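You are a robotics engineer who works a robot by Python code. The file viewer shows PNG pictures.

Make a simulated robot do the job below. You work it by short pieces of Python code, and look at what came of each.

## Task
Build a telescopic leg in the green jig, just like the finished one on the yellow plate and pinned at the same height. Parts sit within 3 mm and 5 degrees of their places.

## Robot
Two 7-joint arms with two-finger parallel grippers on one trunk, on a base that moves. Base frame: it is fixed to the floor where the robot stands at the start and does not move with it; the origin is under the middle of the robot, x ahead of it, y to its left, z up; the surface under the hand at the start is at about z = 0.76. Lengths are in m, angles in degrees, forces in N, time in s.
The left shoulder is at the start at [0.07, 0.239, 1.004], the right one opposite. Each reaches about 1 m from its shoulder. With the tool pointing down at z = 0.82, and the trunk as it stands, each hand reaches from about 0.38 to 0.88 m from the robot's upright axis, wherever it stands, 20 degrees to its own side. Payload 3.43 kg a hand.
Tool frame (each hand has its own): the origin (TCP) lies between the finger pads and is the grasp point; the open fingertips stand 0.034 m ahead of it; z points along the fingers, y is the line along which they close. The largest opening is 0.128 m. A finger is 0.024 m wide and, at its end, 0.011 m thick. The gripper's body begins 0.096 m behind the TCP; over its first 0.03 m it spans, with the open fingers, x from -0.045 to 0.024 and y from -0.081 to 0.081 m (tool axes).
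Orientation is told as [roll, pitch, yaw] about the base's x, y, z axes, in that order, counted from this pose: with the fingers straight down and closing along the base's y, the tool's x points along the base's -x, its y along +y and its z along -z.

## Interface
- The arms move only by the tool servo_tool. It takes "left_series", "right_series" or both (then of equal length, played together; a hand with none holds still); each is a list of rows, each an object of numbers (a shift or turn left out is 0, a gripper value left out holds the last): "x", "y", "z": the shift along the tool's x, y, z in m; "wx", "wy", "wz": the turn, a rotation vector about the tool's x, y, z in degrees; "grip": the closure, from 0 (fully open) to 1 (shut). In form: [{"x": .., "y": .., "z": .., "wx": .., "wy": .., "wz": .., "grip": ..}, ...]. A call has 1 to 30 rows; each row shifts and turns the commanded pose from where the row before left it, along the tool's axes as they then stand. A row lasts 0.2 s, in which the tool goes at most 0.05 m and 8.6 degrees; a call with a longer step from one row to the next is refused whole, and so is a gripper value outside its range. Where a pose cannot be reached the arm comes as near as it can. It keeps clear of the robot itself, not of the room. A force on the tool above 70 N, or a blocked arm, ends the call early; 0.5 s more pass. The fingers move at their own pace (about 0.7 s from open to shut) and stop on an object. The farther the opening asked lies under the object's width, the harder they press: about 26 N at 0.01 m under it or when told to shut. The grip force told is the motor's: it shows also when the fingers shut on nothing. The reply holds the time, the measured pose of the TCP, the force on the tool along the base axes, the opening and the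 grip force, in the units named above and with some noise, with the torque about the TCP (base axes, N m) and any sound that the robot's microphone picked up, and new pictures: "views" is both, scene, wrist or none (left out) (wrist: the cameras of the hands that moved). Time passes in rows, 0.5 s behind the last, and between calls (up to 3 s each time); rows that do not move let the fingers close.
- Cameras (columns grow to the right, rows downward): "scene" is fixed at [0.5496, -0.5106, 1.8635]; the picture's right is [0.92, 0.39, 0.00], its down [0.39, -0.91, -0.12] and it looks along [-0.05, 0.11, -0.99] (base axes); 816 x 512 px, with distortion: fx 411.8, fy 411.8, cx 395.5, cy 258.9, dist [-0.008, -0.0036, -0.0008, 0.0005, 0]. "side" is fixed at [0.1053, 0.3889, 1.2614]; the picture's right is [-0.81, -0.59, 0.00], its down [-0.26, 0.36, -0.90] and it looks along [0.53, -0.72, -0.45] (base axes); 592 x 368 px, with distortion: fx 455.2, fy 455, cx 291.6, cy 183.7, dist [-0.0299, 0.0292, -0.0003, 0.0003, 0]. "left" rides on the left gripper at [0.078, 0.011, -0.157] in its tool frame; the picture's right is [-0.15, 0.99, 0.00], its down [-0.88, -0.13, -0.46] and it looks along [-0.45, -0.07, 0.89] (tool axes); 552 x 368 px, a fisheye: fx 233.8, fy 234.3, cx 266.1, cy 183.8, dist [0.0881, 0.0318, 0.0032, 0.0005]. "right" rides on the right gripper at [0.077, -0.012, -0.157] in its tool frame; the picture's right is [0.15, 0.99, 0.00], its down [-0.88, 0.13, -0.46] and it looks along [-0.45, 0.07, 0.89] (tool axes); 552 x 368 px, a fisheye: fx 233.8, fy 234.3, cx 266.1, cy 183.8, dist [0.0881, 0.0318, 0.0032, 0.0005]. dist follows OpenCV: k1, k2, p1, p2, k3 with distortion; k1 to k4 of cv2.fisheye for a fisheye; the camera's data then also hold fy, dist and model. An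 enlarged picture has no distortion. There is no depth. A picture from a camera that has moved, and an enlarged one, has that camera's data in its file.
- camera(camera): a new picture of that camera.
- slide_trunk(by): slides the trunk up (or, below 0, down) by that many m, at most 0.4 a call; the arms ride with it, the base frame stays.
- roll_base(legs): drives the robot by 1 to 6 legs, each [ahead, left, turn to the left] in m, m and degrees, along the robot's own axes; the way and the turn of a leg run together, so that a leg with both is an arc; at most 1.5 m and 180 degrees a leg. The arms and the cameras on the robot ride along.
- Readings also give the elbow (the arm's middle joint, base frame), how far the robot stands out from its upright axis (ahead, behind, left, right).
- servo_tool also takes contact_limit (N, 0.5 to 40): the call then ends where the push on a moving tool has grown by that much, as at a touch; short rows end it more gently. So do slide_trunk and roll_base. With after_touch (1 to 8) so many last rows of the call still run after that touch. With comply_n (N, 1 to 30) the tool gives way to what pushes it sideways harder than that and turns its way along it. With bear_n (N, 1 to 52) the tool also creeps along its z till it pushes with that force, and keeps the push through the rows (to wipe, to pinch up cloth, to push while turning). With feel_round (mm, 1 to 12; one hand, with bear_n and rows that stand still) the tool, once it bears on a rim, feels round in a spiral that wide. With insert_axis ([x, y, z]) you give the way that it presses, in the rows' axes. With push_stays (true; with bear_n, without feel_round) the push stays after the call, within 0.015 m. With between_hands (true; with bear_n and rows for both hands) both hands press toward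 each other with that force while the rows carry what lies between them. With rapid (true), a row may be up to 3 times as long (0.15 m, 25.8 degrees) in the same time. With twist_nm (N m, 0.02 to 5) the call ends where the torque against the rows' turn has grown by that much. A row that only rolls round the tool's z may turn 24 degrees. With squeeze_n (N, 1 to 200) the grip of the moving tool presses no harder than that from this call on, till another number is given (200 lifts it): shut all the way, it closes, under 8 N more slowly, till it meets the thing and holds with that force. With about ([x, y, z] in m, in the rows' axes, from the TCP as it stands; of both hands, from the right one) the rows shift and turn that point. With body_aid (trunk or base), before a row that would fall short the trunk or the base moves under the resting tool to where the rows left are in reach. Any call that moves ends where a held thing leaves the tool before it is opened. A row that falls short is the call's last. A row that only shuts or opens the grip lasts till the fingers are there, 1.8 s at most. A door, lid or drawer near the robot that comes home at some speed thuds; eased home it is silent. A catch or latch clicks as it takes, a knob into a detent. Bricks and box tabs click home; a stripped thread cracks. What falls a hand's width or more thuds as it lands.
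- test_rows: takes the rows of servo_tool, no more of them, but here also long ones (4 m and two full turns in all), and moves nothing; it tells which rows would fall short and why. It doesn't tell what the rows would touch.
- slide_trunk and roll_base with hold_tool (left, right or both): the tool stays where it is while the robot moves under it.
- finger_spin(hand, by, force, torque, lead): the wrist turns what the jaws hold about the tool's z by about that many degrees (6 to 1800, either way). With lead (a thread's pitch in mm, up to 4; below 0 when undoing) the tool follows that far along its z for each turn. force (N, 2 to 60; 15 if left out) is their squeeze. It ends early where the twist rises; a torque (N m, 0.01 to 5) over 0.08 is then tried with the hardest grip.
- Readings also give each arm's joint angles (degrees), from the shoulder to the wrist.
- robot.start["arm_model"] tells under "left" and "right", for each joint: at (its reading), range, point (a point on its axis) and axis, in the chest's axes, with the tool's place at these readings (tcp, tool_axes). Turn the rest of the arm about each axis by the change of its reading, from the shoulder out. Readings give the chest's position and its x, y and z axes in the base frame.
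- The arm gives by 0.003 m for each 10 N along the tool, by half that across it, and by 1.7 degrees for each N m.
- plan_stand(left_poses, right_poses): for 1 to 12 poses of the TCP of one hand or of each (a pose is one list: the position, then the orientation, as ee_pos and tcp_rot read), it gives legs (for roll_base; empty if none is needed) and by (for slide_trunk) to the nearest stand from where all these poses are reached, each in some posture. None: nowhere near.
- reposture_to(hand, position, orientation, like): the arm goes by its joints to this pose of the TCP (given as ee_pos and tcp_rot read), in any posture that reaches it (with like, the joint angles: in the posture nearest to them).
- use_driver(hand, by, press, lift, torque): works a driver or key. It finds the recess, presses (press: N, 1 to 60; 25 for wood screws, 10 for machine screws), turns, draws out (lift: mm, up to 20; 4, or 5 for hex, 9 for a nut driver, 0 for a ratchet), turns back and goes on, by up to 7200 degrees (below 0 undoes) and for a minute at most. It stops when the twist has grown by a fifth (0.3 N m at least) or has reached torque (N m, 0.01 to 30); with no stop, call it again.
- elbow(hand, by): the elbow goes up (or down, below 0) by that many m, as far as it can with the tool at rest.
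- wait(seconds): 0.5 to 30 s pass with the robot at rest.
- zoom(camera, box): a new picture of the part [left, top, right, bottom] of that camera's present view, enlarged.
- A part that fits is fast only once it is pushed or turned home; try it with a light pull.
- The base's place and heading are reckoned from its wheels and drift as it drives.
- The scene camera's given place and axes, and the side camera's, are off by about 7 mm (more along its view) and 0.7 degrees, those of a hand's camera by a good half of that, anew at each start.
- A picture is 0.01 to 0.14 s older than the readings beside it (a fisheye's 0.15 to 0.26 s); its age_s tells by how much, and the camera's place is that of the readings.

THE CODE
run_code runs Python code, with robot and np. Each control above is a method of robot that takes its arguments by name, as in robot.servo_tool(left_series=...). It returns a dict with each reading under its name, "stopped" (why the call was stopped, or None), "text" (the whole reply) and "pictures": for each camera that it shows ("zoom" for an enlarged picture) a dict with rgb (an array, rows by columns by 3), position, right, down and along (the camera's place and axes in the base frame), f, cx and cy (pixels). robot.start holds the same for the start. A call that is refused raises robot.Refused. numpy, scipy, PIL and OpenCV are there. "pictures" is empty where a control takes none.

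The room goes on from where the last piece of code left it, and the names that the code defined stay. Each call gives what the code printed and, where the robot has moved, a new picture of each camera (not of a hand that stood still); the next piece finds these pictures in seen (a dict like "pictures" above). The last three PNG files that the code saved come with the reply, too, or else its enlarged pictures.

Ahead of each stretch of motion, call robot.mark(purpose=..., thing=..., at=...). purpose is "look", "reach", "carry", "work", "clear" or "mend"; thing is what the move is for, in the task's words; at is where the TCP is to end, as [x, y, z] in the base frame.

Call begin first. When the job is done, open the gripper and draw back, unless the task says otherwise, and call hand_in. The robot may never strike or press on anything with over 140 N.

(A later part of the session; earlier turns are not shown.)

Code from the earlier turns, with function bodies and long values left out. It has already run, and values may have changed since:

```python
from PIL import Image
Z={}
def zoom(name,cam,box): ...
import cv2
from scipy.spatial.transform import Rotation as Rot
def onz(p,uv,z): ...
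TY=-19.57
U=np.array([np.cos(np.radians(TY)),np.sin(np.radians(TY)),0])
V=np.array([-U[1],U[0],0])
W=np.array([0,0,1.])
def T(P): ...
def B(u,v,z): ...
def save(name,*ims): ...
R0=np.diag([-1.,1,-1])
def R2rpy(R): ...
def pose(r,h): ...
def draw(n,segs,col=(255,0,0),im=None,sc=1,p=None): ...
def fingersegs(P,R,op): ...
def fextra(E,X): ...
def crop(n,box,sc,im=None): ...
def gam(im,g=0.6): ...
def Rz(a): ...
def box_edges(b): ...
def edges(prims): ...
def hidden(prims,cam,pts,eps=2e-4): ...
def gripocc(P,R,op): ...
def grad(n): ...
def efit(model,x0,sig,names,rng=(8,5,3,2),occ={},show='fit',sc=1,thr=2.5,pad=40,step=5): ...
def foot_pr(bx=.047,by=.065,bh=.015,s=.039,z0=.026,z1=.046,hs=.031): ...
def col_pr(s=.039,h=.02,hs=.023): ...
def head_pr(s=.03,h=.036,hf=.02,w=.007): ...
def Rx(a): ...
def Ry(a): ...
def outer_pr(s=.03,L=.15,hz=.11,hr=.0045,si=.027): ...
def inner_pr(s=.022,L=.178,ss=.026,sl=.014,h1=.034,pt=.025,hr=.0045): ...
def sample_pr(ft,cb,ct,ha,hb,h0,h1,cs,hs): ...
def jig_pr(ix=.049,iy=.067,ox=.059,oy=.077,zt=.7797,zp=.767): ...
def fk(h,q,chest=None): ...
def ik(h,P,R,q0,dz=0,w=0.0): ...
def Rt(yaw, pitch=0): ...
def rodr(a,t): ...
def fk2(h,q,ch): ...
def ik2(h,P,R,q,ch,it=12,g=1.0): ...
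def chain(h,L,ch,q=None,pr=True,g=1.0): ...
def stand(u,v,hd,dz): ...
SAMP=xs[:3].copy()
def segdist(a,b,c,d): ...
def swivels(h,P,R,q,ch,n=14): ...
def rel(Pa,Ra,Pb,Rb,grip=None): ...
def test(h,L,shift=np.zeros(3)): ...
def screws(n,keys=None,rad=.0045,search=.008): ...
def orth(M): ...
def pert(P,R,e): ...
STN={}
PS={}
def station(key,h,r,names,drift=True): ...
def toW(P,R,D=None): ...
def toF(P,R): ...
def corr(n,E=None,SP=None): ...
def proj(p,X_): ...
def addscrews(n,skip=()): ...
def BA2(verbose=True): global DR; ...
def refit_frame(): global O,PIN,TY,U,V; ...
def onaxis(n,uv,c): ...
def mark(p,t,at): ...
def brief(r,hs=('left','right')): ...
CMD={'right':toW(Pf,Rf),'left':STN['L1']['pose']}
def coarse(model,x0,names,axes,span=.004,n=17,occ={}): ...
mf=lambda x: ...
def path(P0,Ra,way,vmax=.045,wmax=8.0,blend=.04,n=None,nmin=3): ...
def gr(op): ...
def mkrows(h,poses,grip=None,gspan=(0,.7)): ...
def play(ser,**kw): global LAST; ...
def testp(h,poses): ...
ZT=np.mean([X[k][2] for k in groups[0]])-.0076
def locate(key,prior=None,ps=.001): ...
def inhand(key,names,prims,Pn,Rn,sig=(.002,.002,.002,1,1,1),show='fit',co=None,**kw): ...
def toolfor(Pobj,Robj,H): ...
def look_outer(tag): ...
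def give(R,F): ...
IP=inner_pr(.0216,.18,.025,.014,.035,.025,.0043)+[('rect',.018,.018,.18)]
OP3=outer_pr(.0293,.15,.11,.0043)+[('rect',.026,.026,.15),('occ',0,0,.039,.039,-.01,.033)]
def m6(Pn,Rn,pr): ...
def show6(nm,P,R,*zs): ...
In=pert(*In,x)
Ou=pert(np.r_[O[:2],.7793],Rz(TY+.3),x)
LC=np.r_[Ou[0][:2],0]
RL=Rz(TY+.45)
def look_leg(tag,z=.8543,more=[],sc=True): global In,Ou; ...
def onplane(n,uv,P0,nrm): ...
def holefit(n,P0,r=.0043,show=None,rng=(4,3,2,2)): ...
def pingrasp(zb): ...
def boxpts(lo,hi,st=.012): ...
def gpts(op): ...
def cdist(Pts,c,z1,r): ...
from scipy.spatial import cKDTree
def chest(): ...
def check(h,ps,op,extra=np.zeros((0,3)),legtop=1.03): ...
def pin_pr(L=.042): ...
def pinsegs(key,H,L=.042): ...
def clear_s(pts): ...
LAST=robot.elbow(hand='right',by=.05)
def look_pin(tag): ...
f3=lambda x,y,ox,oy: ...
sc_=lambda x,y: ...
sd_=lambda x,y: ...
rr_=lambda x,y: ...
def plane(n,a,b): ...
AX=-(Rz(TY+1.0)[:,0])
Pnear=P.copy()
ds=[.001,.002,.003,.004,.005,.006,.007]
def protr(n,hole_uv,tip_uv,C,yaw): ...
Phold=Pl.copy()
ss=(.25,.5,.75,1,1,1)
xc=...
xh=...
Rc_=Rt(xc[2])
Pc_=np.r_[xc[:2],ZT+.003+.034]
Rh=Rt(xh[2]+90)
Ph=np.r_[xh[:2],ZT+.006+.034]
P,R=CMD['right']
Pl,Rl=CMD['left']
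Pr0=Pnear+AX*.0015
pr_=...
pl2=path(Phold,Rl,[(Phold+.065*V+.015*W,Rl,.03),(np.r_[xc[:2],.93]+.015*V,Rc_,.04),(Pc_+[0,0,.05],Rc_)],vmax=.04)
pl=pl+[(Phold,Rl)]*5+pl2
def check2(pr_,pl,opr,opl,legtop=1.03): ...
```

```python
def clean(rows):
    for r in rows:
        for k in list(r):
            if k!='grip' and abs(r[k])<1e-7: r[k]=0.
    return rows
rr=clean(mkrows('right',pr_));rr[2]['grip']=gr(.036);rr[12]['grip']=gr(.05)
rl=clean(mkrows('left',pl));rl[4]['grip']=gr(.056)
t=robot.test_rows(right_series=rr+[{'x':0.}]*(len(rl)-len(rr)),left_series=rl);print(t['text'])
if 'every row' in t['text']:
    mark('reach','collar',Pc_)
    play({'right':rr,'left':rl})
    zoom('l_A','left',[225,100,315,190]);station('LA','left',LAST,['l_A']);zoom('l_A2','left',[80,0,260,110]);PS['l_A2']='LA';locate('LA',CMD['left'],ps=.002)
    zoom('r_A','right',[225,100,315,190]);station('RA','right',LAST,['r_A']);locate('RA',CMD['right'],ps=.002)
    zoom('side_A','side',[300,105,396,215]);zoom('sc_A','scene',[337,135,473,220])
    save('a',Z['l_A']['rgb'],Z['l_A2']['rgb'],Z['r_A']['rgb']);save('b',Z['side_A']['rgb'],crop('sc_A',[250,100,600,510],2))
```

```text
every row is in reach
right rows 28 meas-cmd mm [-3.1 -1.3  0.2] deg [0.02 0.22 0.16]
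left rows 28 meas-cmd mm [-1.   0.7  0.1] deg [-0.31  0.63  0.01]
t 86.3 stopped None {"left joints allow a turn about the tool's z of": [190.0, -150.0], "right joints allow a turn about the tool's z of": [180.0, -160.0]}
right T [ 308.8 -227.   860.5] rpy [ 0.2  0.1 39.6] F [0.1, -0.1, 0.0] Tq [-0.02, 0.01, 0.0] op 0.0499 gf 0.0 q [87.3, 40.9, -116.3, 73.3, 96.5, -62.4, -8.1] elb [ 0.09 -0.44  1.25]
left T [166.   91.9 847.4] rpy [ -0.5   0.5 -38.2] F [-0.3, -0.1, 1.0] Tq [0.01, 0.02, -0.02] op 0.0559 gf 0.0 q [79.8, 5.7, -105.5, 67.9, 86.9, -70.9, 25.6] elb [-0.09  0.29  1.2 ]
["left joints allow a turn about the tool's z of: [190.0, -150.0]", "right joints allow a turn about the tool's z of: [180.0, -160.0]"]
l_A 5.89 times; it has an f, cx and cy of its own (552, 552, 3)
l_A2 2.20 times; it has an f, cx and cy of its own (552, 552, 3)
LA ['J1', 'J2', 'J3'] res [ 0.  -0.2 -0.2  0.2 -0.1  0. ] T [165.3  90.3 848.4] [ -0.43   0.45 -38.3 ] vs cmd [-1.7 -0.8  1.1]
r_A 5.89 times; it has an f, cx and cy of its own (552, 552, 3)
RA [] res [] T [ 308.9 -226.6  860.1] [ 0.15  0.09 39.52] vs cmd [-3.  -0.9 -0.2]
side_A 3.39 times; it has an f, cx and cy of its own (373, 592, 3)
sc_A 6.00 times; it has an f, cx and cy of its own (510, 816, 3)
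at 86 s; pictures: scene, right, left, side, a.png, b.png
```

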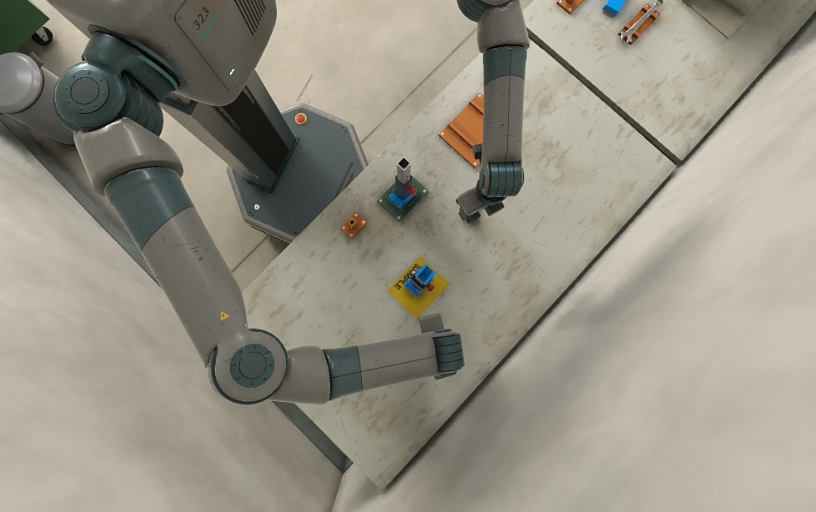

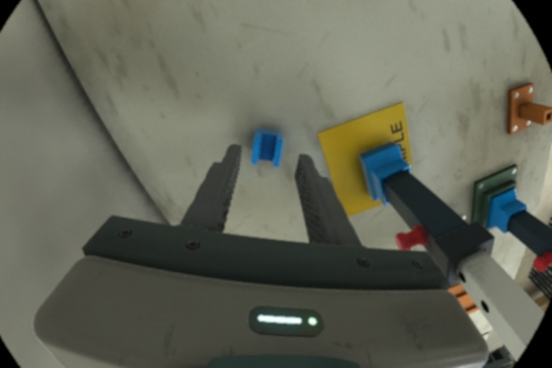

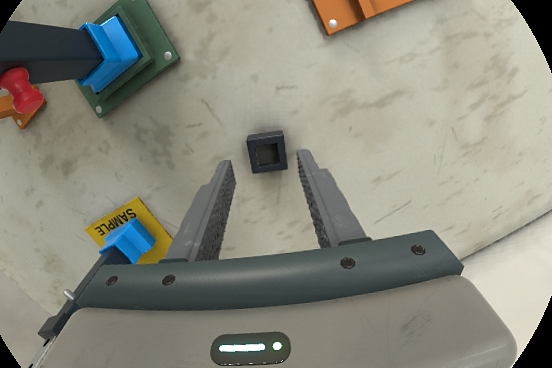

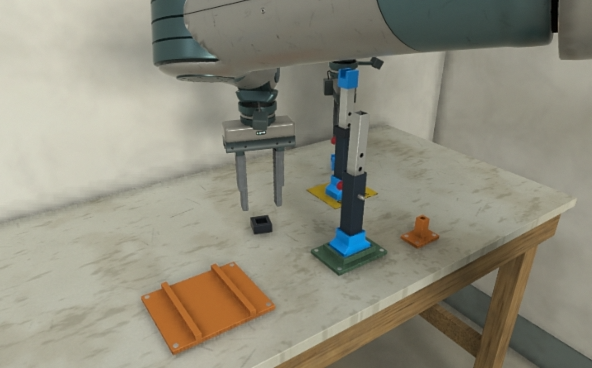

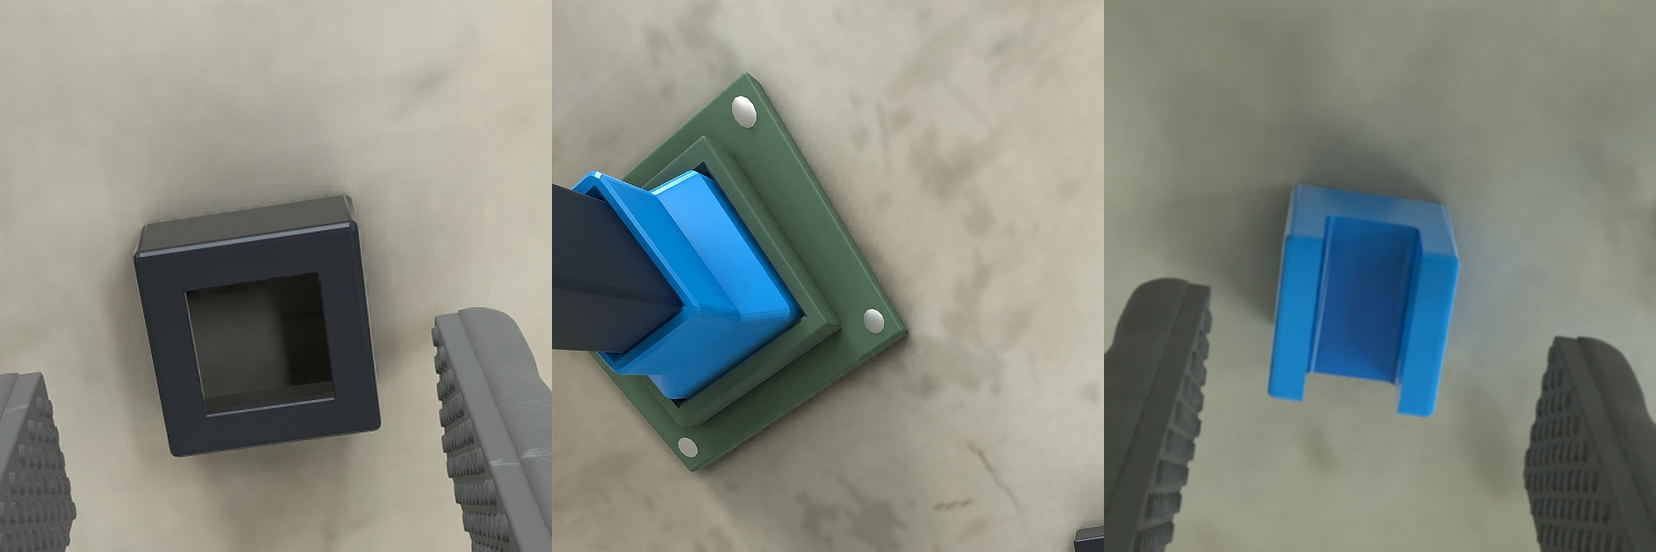

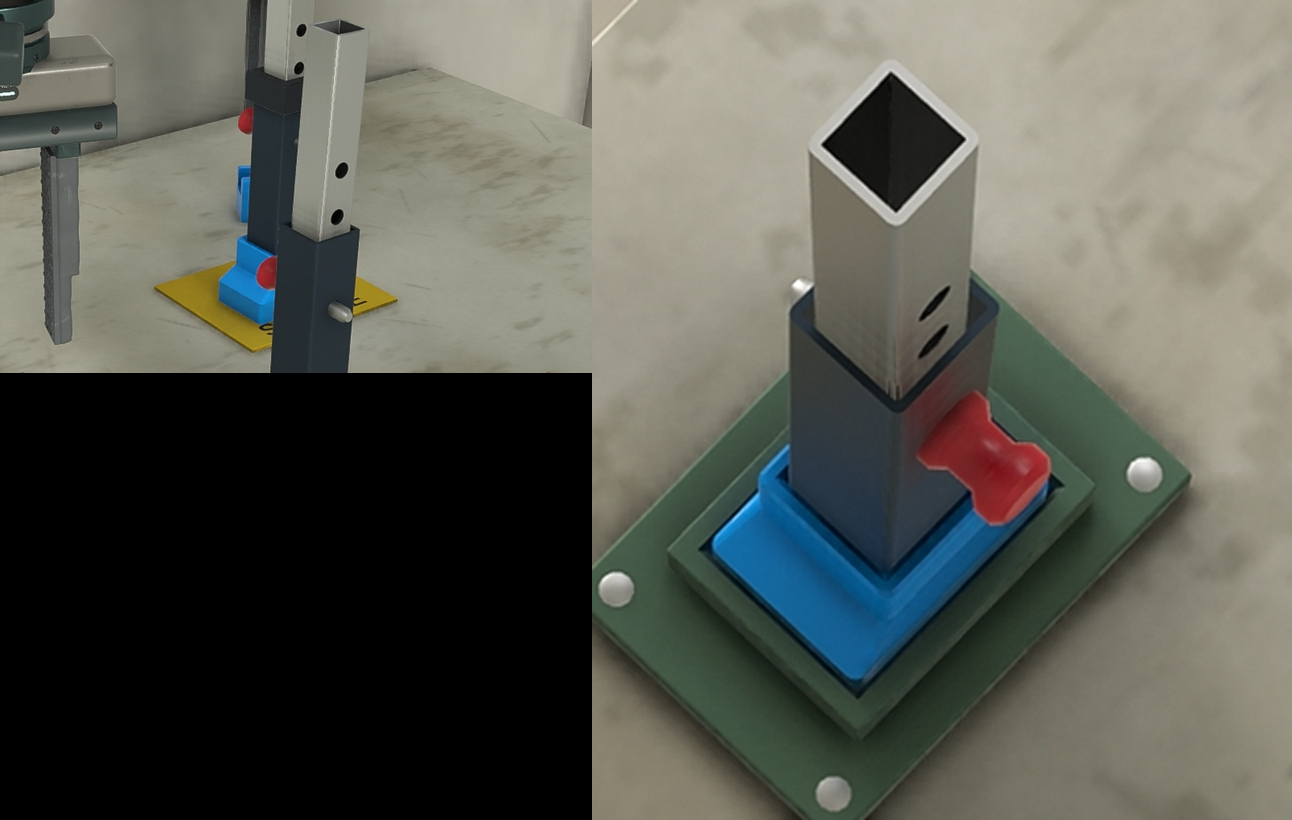

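```python
def look_leg2(tag,occs=[],collar=False,show=('b','a')):
    global In,Ou
    zoom('side_'+tag+'1','side',[308,102,404,162]);zoom('side_'+tag+'2','side',[304,150,400,210]);zoom('sc_'+tag,'scene',[337,135,473,220]);nm=['side_'+tag+'1','side_'+tag+'2','sc_'+tag]
    g=occs+[(LC,RL,[('occ',.026,0,.024,.02,.879,.899),('occ',-.02,0,.016,.011,.883,.895)])]
    m=m6(LC-.001*U+[0,0,.7793],RL,OP3);oc={n:g+[(LC,RL,[('occ',0,0,.024,.024,.93,1.034)])] for n in nm}
    x=coarse(m,np.zeros(6),nm[1:],[0,1],span=.002,n=9,occ=oc);x=efit(m,x,[.001,.001,.0002,.1,.1,.5],nm[1:],rng=(3,2),occ=oc,show=show[0]);Ou=m(x)[:2];show6('outer',*Ou,0,.11,.15)
    def m(x):
        p,r=pert(LC+[0,0,1.034],RL,x);r=Rot.from_rotvec(np.cross([0,0,1],(p-Ou[0])*[1,1,0])/.16).as_matrix()@r;return p-r[:,2]*.18,r,IP
    oc={n:g+[(*Ou,[('occ',0,0,.03,.03,0,.15)])] for n in nm}
    x=coarse(m,np.zeros(6),nm,[0,1],span=.005,n=21,occ=oc);x=efit(m,x,[.001,.001,.002,.8,.8,.8],nm,rng=(4,3,2),occ=oc,show=show[1]);In=m(x)[:2];show6('inner',*In,0,.035,.18)
look_leg2('B')
CP=col_pr(.038,.019,.023)
m=lambda x:(np.r_[x[:2],ZT],Rz(x[2]),col_pr(*x[3:]))
x=coarse(m,[*xc[:3],.038,.019,.023],['l_A'],[0,1],span=.003);xc=efit(m,x,[.003,.003,2]+[.0005]*3,['l_A'],rng=(4,3,2),show='c');print('collar',xc,T(np.r_[xc[:2],0]))
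CMD['left']=STN['LA']['pose'];Rc_=Rt(xc[2]);Pc_=np.r_[xc[:2],ZT+.0035+.034]
ps=path(*CMD['left'],[(Pc_,Rc_)],n=5)
play({'left':mkrows('left',ps)+[{'x':0.},{'grip':1.}]})
zoom('l_C','left',[220,115,315,210]);station('LC','left',LAST,['l_C']);zoom('l_C2','left',[60,0,240,110]);PS['l_C2']='LC';locate('LC',CMD['left']);zoom('side_C','side',[215,190,311,250])
```

```text
side_B1 6.15 times; it has an f, cx and cy of its own (373, 592, 3)
side_B2 6.15 times; it has an f, cx and cy of its own (373, 592, 3)
sc_B 6.00 times; it has an f, cx and cy of its own (510, 816, 3)
outer [[0.24, -0.61, 779.26], [0.21, -0.58, 889.26], [0.2, -0.56, 929.26]] [-0.02 -0.01  1.03]
inner [[-1.21, -0.42, 853.17], [-0.8, -1.17, 888.16], [0.88, -4.3, 1033.11]] [1.24 0.67 0.02]
collar [  0.6262  -0.2115 -38.1057   0.0373   0.0189   0.0226] [0.1667 0.0911 0.    ]
left rows 7 meas-cmd mm [-1.4  0.5 -1.4] deg [ 0.13 -0.25 -0.13]
t 89.3 stopped None {'left_mean force': [0.1, -0.1, 0.37], 'right_mean force': [0.22, 0.21, 0.13], "left joints allow a turn about the tool's z of": [190.0, -150.0]}
left T [165.4  91.6 796.4] rpy [  0.2  -0.2 -38.2] F [0.7, -0.4, 0.1] Tq [0.0, -0.01, -0.02] op 0.0373 gf 25.7 q [75.9, 3.7, -108.0, 62.7, 85.0, -66.6, 24.0] elb [-0.09  0.28  1.17]
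['left_mean force: [0.1, -0.1, 0.37]', 'right_mean force: [0.22, 0.21, 0.13]', "left joints allow a turn about the tool's z of: [190.0, -150.0]"]
l_C 5.63 times; it has an f, cx and cy of its own (552, 552, 3)
l_C2 2.05 times; it has an f, cx and cy of its own (552, 552, 3)
LC ['J1', 'J2', 'J3'] res [ 0.3 -0.3 -1.1  1.1  0.3 -0.3] T [166.6  90.6 797. ] [  0.15  -0.15 -38.28] vs cmd [-0.1 -0.5 -0.8]
side_C 6.16 times; it has an f, cx and cy of its own (373, 592, 3)
at 89 s; pictures: scene, left, side, b.png, a.png, c.png
```

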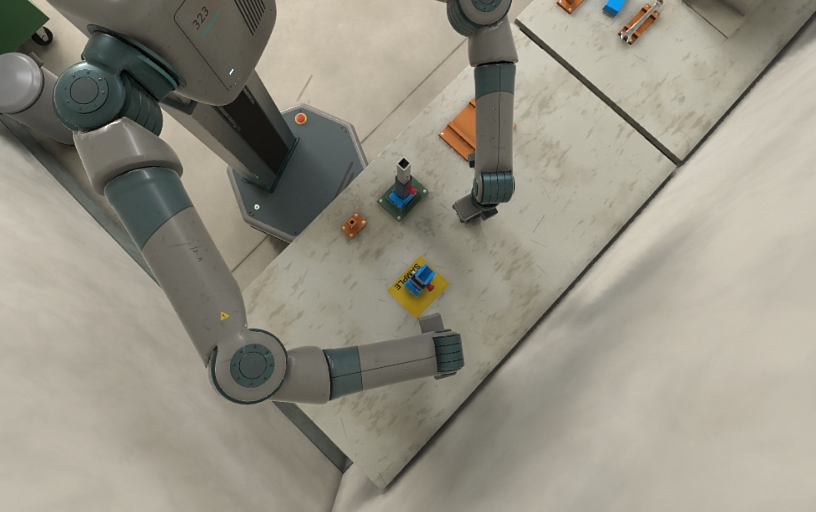

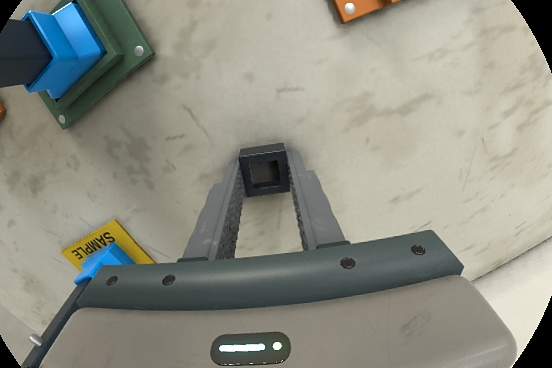

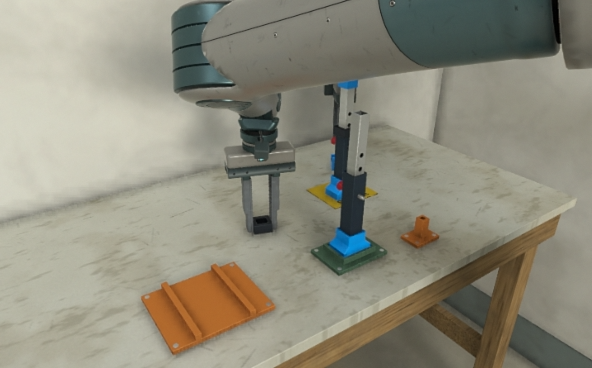

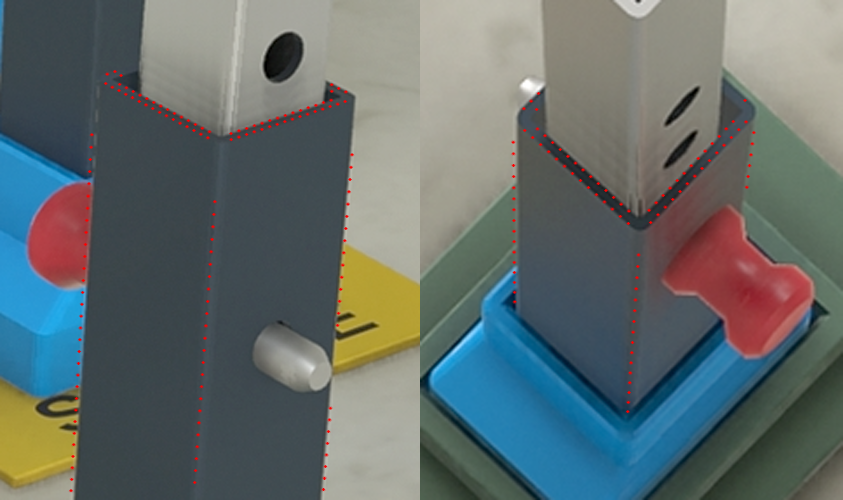

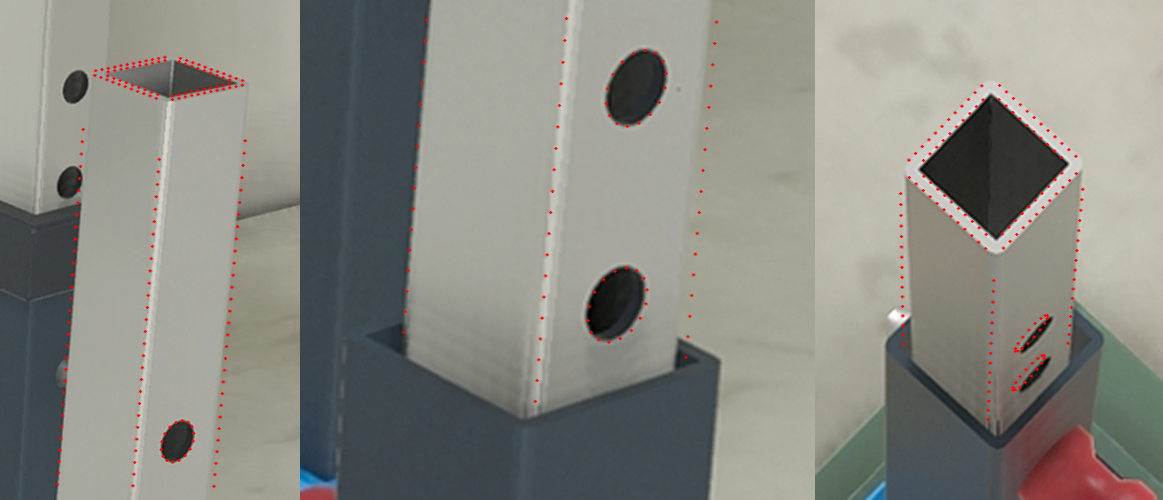

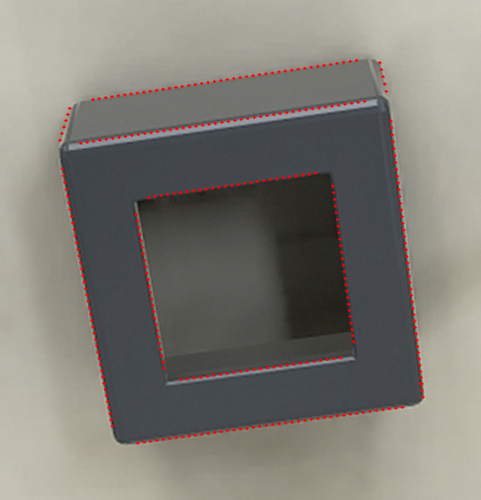

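```python
CP=col_pr(.0374,.019,.0227)
Hc=inhand('LC',['l_C','side_C'],CP,np.array([0,0,.037]),R0,sig=(.002,.002,.001,.05,.1,.1),show=None)
CMD['left']=STN['LC']['pose'];P0,Ra=CMD['left']
TOP=In[0]+In[1][:,2]*.18;RC=Rz(TY+.2)
Pe,Re=toolfor(TOP+[0,0,.005],RC,Hc)
ps=path(P0,Ra,[(P0+[0,0,.06],Ra,.04),(B(.075,.04,1.095),Re,.05),(Pe+[0,0,.022],Re,.018),(Pe,Re)],vmax=.033)
check('left',ps[::2],.038,boxpts((-.019,-.019,.018),(.019,.019,.037)),legtop=1.015)
t=robot.test_rows(left_series=mkrows('left',ps+[(Pe-[0,0,.135],Re)]));print(len(ps),t['text'])
def look_col(tag,show='a'):
    global Co
    zoom('l_'+tag,'left',[220,115,315,210]);zoom('l_'+tag+'2','left',[200,40,340,200]);station('L'+tag,'left',LAST,['l_'+tag,'l_'+tag+'2']);P,R=locate('L'+tag,CMD['left'],ps=.002)
    c=proj(corr('side_B1'),P+R@Hc[0])[0];p=Z['side_B1'];cy=(c[1]-p['cy'])/p['f']*455+183.7
    zoom('side_'+tag,'side',[310,int(cy-28),406,int(cy+32)]);zoom('sc_'+tag,'scene',[337,125,473,210])
    Co=(P+R@Hc[0],R@Hc[1]);show6('collar by hand cam',*Co,0,.019)
    sg=[(Co[0]+Co[1]@a,Co[0]+Co[1]@b) for a,b in edges(CP)];s2=[(In[0]+In[1]@a,In[0]+In[1]@b) for a,b in edges([('box',0,0,.0216,.0216,.08,.18)])]
    ims=[]
    for n,k in (('l_',1.5),('side_',2),('sc_',1.6)):
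        im=draw(n+tag,sg,col=(255,255,0),im=gam(cv2.resize(Z[n+tag]['rgb'],None,fx=k,fy=k,interpolation=cv2.INTER_CUBIC)),sc=k);ims.append(draw(n+tag,s2,col=(255,0,0),im=im,sc=k))
    save(show,ims[0],ims[1][:,300:900],ims[2][:,350:950])
if 'every row' in t['text']:
    mark('carry','collar',[*LC[:2],.95])
    play({'left':mkrows('left',ps)})
    look_col('D')
```

```text
inhand [-0.43 -0.07 -0.47] [-0.01  2.14  0.14]
[0.167 0.091 0.811] sample 124 leg 83 other 184 forearm 177 [  77.    4. -107.   65.   85.  -68.   25.] 0.0 [-0.08  0.28  1.18]
[0.16  0.087 0.871] sample 121 leg 74 other 184 forearm 181 [  82.    7. -106.   73.   87.  -72.   30.] 0.0 [-0.08  0.3   1.21]
[0.139 0.075 0.93 ] sample 113 leg 68 other 185 forearm 196 [  87.    9. -104.   82.   88.  -75.   41.] 0.0 [-0.08  0.32  1.25]
[0.116 0.063 0.988] sample 117 leg 79 other 202 forearm 225 [  92.   11. -101.   90.   91.  -78.   51.] 0.0 [-0.09  0.33  1.29]
[0.094 0.05  1.047] sample 145 leg 58 other 218 forearm 266 [ 97.  12. -99.  95.  94. -81.  60.] 0.0 [-0.09  0.33  1.33]
[0.062 0.032 1.09 ] sample 153 leg 37 other 234 forearm 301 [101.  12. -96. 101.  97. -83.  69.] 0.0 [-0.1   0.33  1.36]
[0.011 0.002 1.097] sample 172 leg 23 other 256 forearm 316 [102.  11. -96. 110.  98. -82.  79.] 0.0 [-0.1   0.32  1.37]
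[-0.    -0.004  1.076] sample 176 leg 2 other 256 forearm 303 [101.  10. -97. 112.  96. -81.  82.] 0.0 [-0.09  0.32  1.36]
15 every row is in reach
left rows 15 meas-cmd mm [-0.3  0.1 -0.7] deg [-0.11 -0.06  0.3 ]
t 92.8 stopped None {"left joints allow a turn about the tool's z of": [250.0, -90.0]}
left T [  -0.4   -4.2 1074.9] rpy [ -0.1  -2.2 -19.1] F [-1.3, -0.6, -0.4] Tq [0.01, 0.01, -0.01] op 0.0373 gf 25.9 q [101.2, 9.9, -97.6, 112.2, 95.8, -80.2, 82.0] elb [-0.1   0.32  1.36]
["left joints allow a turn about the tool's z of: [250.0, -90.0]"]
l_D 5.63 times; it has an f, cx and cy of its own (552, 552, 3)
l_D2 3.10 times; it has an f, cx and cy of its own (552, 552, 3)
LD ['J2', 'J3', 'J1', 'J2', 'J3', 'J4', 'P1', 'P2'] res [ 0.4 -0.  -0.3 -0.4  0.1  0.1  0.5  0.5  0.2  0.3 -0.1 -0.1 -0.5  0.  -0.5  0. ] T [   0.1   -4.2 1076.8] [ -0.09  -2.18 -19.21] vs cmd [ 0.2 -0.   1.2]
side_D 6.15 times; it has an f, cx and cy of its own (373, 592, 3)
sc_D 6.00 times; it has an f, cx and cy of its own (510, 816, 3)
collar by hand cam [[1.11, -4.38, 1039.3], [1.1, -4.34, 1058.3]] [-0.1  -0.04  0.43]
at 93 s; pictures: scene, left, side
```

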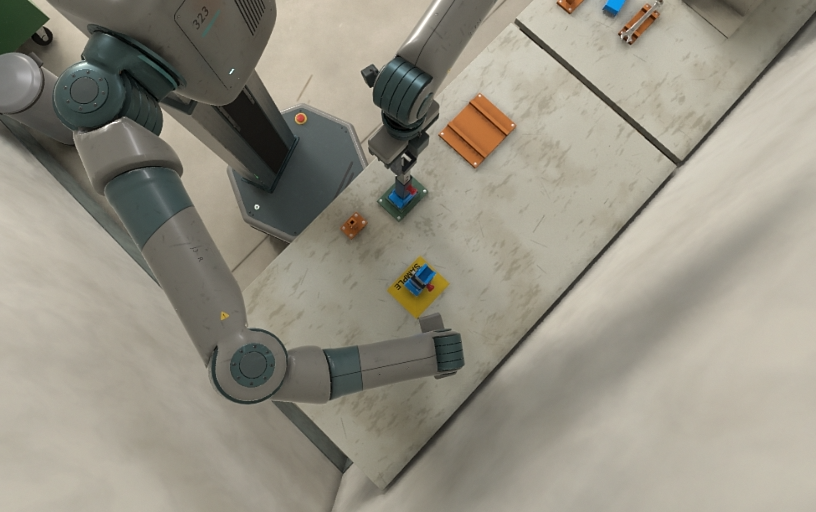

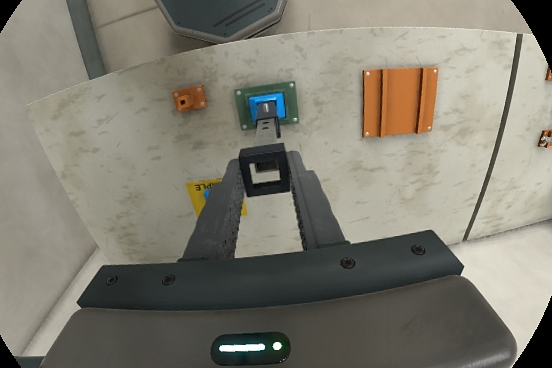

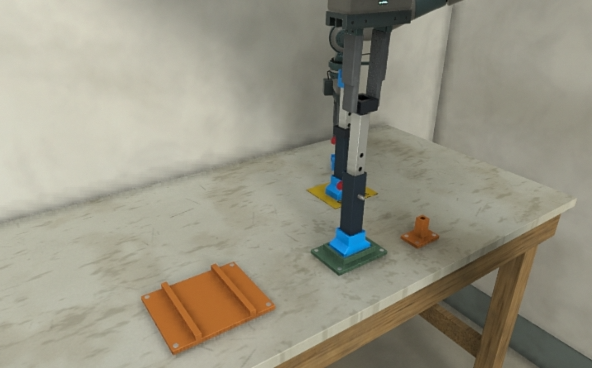

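View /workdir/runs/start0/a.png

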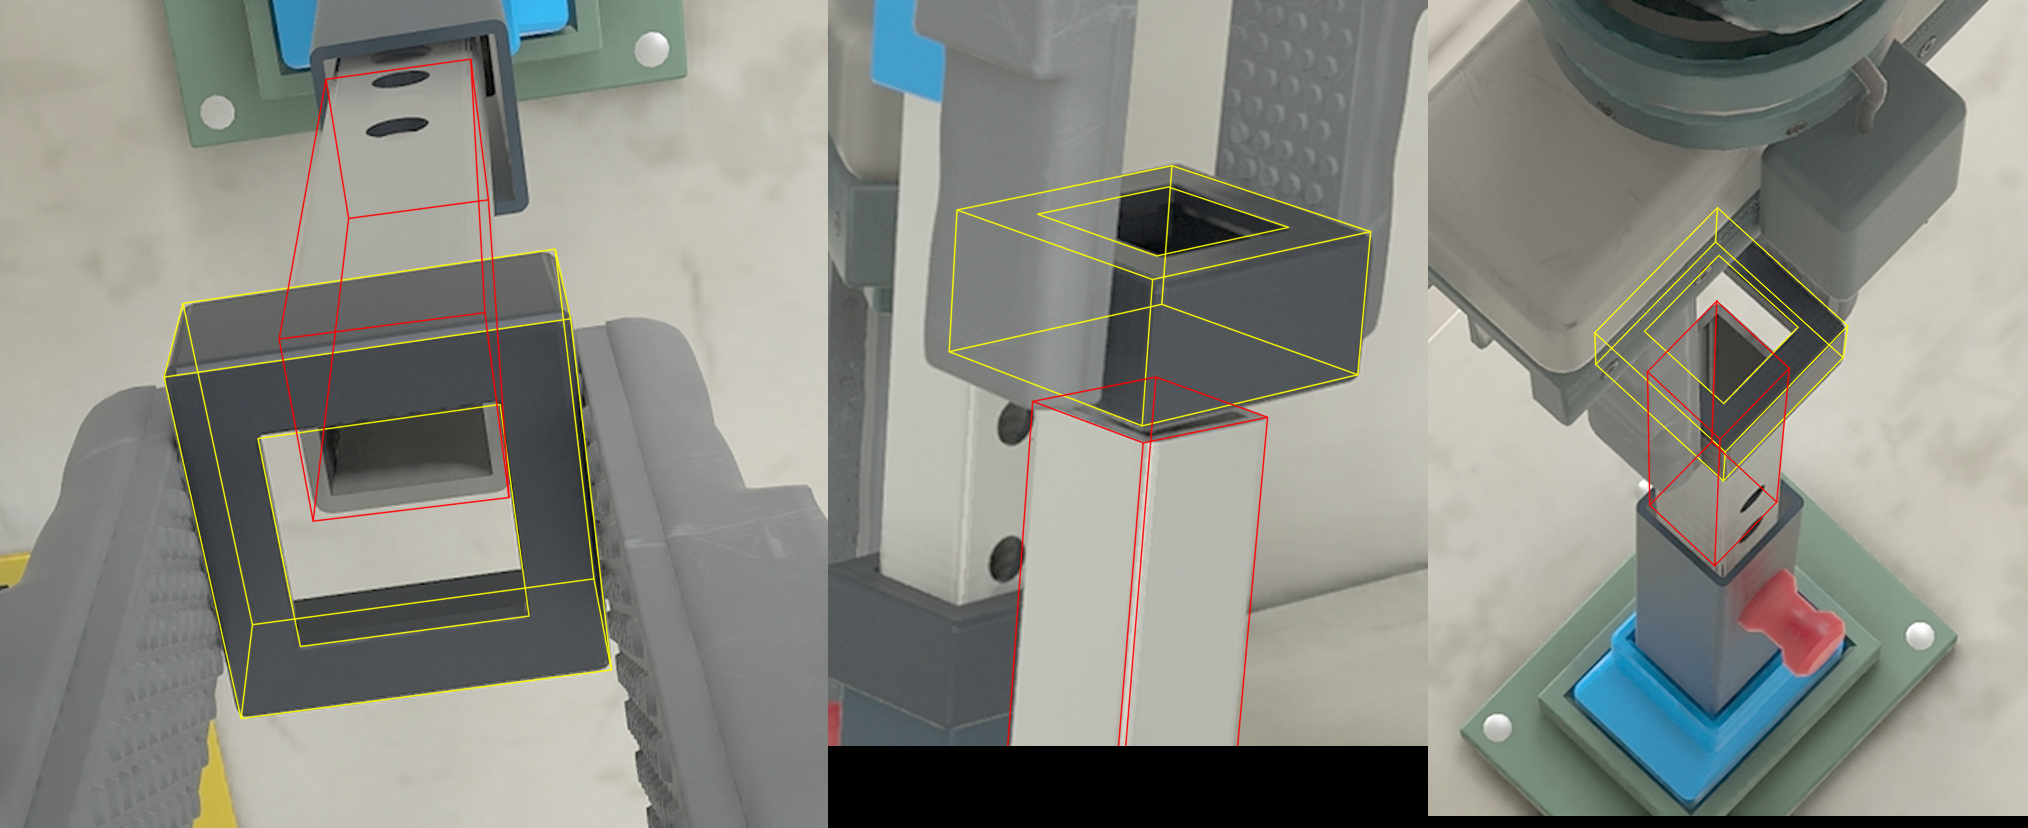

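```python
def fit_col(tag,dims=None,show='a',sc=True):
    P,R=STN['L'+tag]['pose'];nm=['l_'+tag,'side_'+tag]+(['sc_'+tag] if sc else [])
    def m(x): return P+R@x[:3],R@R0,[('box',0,0,x[3],x[3],0,x[4]-.0005),('rect',x[5],x[5],x[4])]
    x0=np.r_[Hc[0],.0374,.0195,.0227] if dims is None else np.r_[Hc[0],dims]
    x=efit(m,x0,[.001]*3+[.001 if dims is None else 1e-5]*3,nm,rng=(4,3,2),occ={n:[gripocc(P,R,.0375)] for n in nm},show=show);print(x*1000);return x
x=fit_col('D');Hc=(x[:3],R0);CD=x[3:];CP=col_pr(*CD)
P,R=STN['LD']['pose'];show6('collar',P+R@Hc[0],R@Hc[1],0,.016)
k=lambda x,y:((x+.5)/1.5-.5,(y+.5)/1.5-.5)
a=onz(corr('l_D'),k(332,495),1.0331);b=onz(corr('l_D'),k(493,474),1.0331);print(T(a)*1000,T(b)*1000,np.linalg.norm(a-b))
a=onz(corr('l_D'),k(400,504.5),1.0331);print('outer edge',T(a)*1000)
zt=(P+R@(Hc[0]-[0,0,CD[1]]))[2]
cs=[onplane('l_D',k(*uv),P+R@(Hc[0]-[0,0,CD[1]]),R[:,2]) for uv in [(259,437),(500,403),(528,615),(301,645)]];print([T(c)*1000 for c in cs],T(np.mean(cs,0))*1000)
```

```text
[-0.0839 -0.1453 37.8618 37.5121 19.3164 22.498 ]
collar [[1.65, -4.44, 1038.93], [1.04, -4.42, 1054.92]] [-0.09 -2.18  0.3 ]
[   8.7416  -12.4651 1033.1   ] [   8.7484    5.1559 1033.1   ] 0.01762099912776265
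outer edge [  10.9423   -5.3148 1033.1   ]
[array([ -10.0336,  -15.6821, 1057.8295]), array([ -10.2103,    6.9721, 1057.7928]), array([  12.0924,    7.0438, 1058.6409]), array([  12.2308,  -15.4259, 1058.6759])] [   1.0198   -4.273  1058.2348]
at 93 s; pictures: a.png
```

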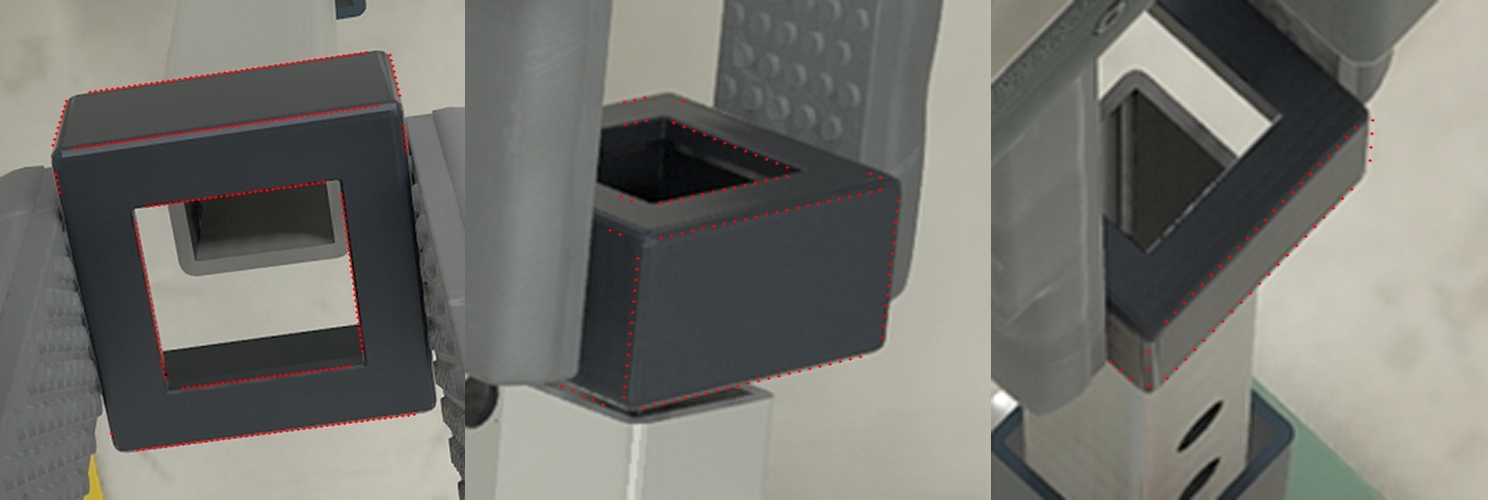

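```python
CMD['left']=STN['LD']['pose'];RC=Rz(TY+.15)@Rx(.5)
Pe,Re=toolfor(B(.0002,-.0038,1.0208),RC,Hc)
ps=path(*CMD['left'],[(Pe+[0,0,.011],Re,.005),(Pe,Re)],vmax=.006,wmax=1.5)
play({'left':mkrows('left',ps)},contact_limit=4)
look_col('E');save('b',gam(crop('l_E',[130,230,400,480],4)))
```

```text
left rows 5 meas-cmd mm [-0.9  1.9 -1.1] deg [ 0.2  -0.1   0.11]
t 94.2 stopped None {"left joints allow a turn about the tool's z of": [250.0, -90.0]}
left T [  -0.8   -2.1 1057.6] rpy [  0.7  -0.1 -19.2] F [0.8, 0.7, 0.1] Tq [0.01, 0.04, 0.01] op 0.0373 gf 25.6 q [99.6, 9.1, -98.8, 110.5, 95.9, -80.6, 80.8] elb [-0.09  0.32  1.35]
["left joints allow a turn about the tool's z of: [250.0, -90.0]"]
l_E 5.63 times; it has an f, cx and cy of its own (552, 552, 3)
l_E2 3.10 times; it has an f, cx and cy of its own (552, 552, 3)
LE ['J2', 'J3', 'J1', 'J2', 'J3', 'J4', 'P1', 'P2'] res [ 0.5 -0.  -0.6 -0.6  0.  -0.   0.4  0.6  0.1  0.1 -0.3  0.1 -0.4  0.1  0.1  0.1] T [  -0.1   -3.3 1058.2] [  0.65  -0.07 -19.3 ] vs cmd [-0.3  0.7 -0.5]
side_E 6.15 times; it has an f, cx and cy of its own (373, 592, 3)
sc_E 6.00 times; it has an f, cx and cy of its own (510, 816, 3)
collar by hand cam [[-0.01, -2.99, 1020.32], [-0.03, -3.21, 1039.32]] [ 0.65 -0.07  0.2 ]
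at 94 s; pictures: scene, left, side, b.png
```

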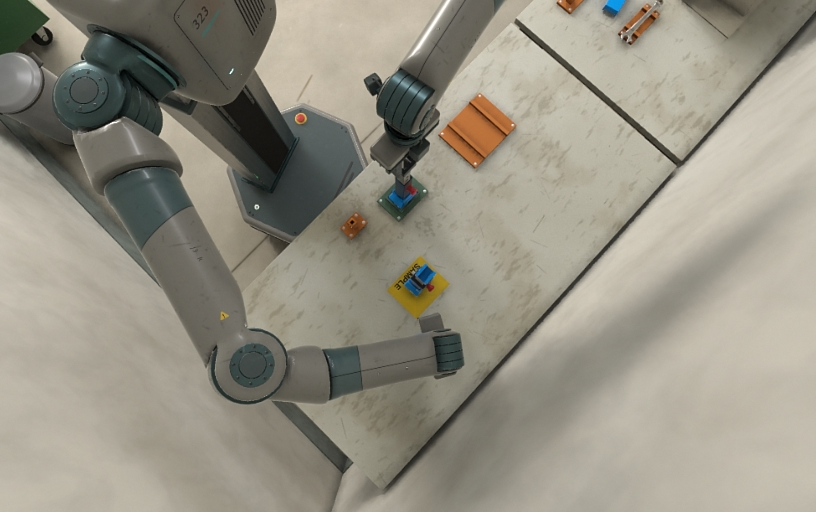

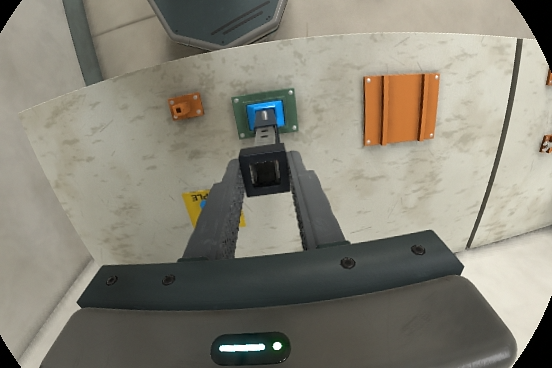

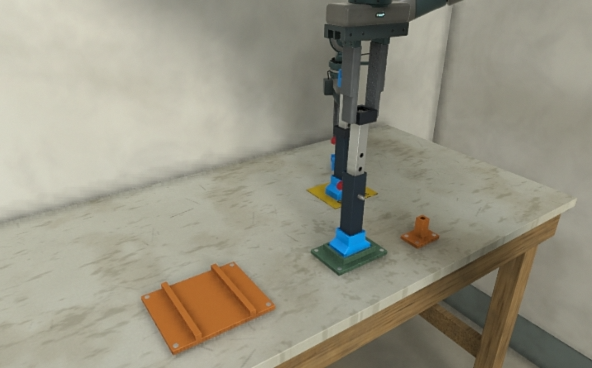

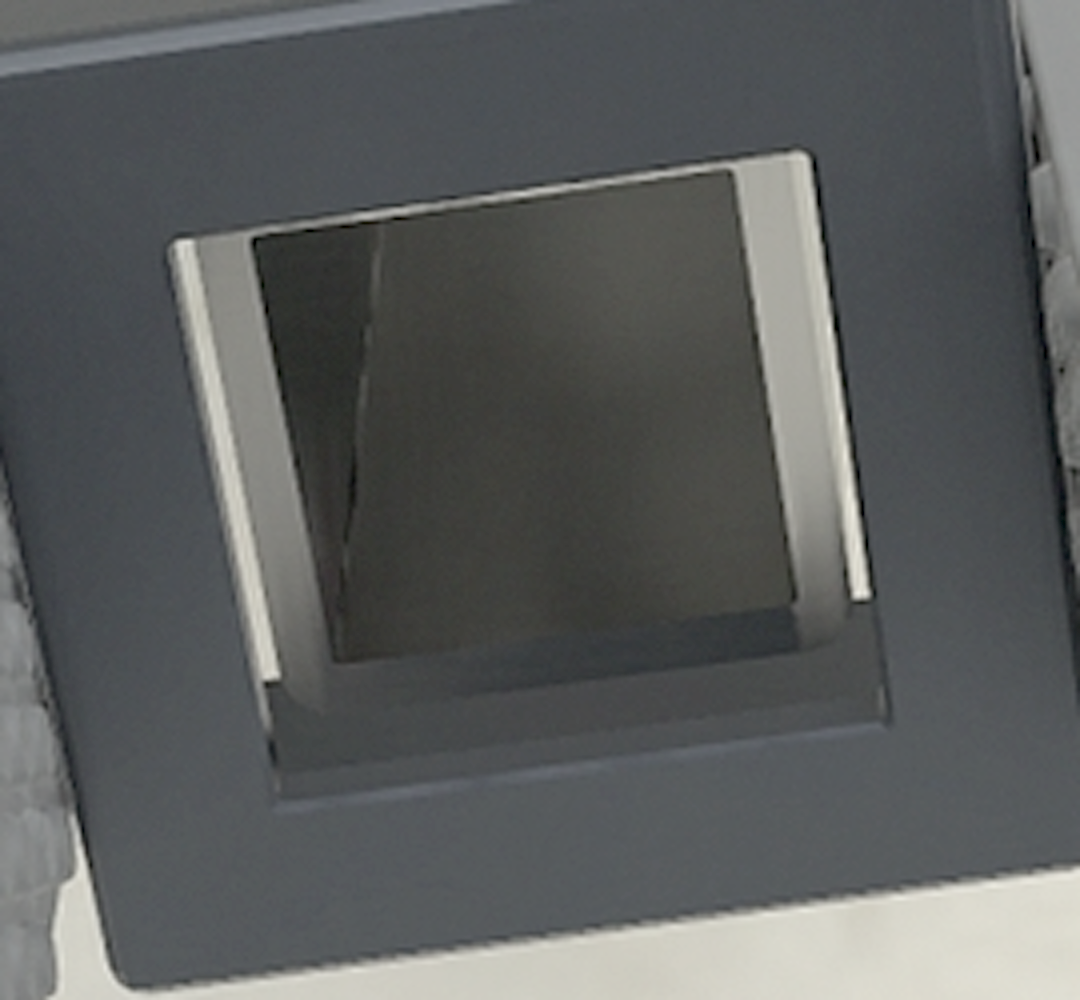

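```python
k=lambda x,y:(130+(x+.5)/4-.5,230+(y+.5)/4-.5)
P,R=STN['LE']['pose']
a=np.mean([onz(corr('l_E'),k(*uv),1.0331) for uv in [(251,240),(735,170),(794,603),(333,662)]],0)
b=np.mean([onplane('l_E',k(*uv),P+R@(Hc[0]-[0,0,CD[1]]),R[:,2]) for uv in [(164,241),(812,148),(893,724),(277,808)]],0);print(T(a)*1000,T(b)*1000)
d=(a-b)*[1,1,0]
if np.linalg.norm(d)<.0012:
    CMD['left']=(P,R);OT=Ou[0]+Ou[1][:,2]*.15;RC=Rz(TY+.3)
    Pe,Re=toolfor(B(-.0002,-.0003,.9345),RC,Hc);P1=P+d*.7
    ps=[(P1-[0,0,z],R) for z in (.0015,.0035,.006,.009,.013)]
    ps+=path(*ps[-1],[(Pe,Re)],vmax=.012)
    play({'left':mkrows('left',ps)},contact_limit=5)
    look_col('F');Image.open('a.png').save('b.png')
```

```text
[   0.3894   -3.4622 1033.1   ] [   0.0499   -3.17   1039.6319]
left rows 13 meas-cmd mm [-0.6  0.6 -1.9] deg [ 0.   -0.   -0.04]
t 98.7 stopped None {"left joints allow a turn about the tool's z of": [250.0, -90.0]}
left T [ -0.9   0.4 970.5] rpy [  0.    0.  -19.2] F [-1.3, -0.4, -0.9] Tq [0.0, 0.0, 0.01] op 0.0373 gf 26.5 q [92.4, 9.0, -104.8, 109.7, 87.1, -75.7, 81.5] elb [-0.09  0.31  1.3 ]
["left joints allow a turn about the tool's z of: [250.0, -90.0]"]
l_F 5.63 times; it has an f, cx and cy of its own (552, 552, 3)
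l_F2 3.10 times; it has an f, cx and cy of its own (552, 552, 3)
LF ['J2', 'J3', 'J1', 'J2', 'J3', 'J4'] res [ 0.4  0.1 -0.6 -0.5  0.2  0.1  0.5  0.4 -0.3  0.1 -0.1  0.1] T [ -0.    0.6 972.3] [  0.08   0.04 -19.27] vs cmd [ 0.3  0.8 -0.1]
side_F 6.15 times; it has an f, cx and cy of its own (373, 592, 3)
sc_F 6.00 times; it has an f, cx and cy of its own (510, 816, 3)
collar by hand cam [[0.03, 0.55, 934.42], [0.04, 0.52, 953.42]] [0.08 0.04 0.23]
at 99 s; pictures: scene, left, side
```

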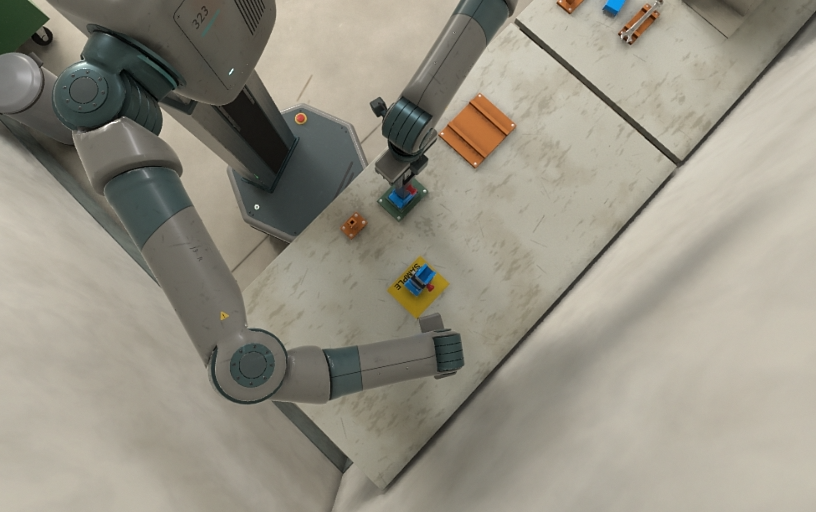

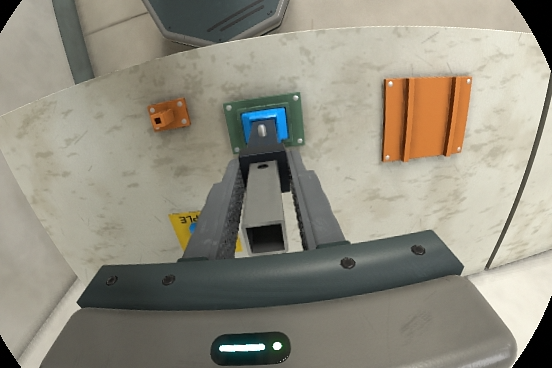

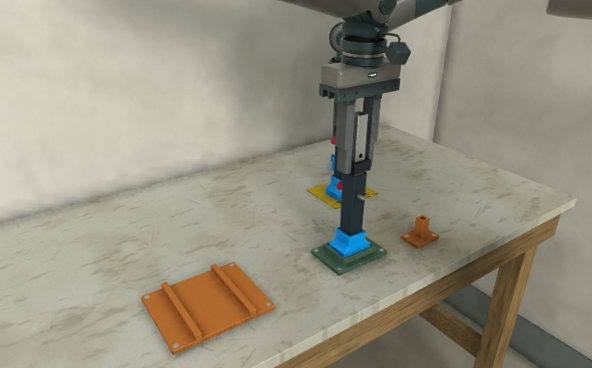

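```python
def ov(tag,objs,name='c',hand='l_'):
    ims=[]
    for n,k in ((hand,1.5),('side_',2),('sc_',1.6)):
        im=gam(cv2.resize(Z[n+tag]['rgb'],None,fx=k,fy=k,interpolation=cv2.INTER_CUBIC))
        for (P,R,pr),col in zip(objs,[(255,255,0),(255,0,0)]): im=draw(n+tag,[(P+R@a,P+R@b) for a,b in edges(pr)],col=col,im=im,sc=k)
        ims.append(im)
    save(name,ims[0],ims[1][:,300:900],ims[2][:,350:950])
ov('F',[(*Co,CP[:1]),(*Ou,[('box',0,0,.0293,.0293,.034,.15)])])
```

```text
at 99 s; pictures: none, as the robot has not moved
```

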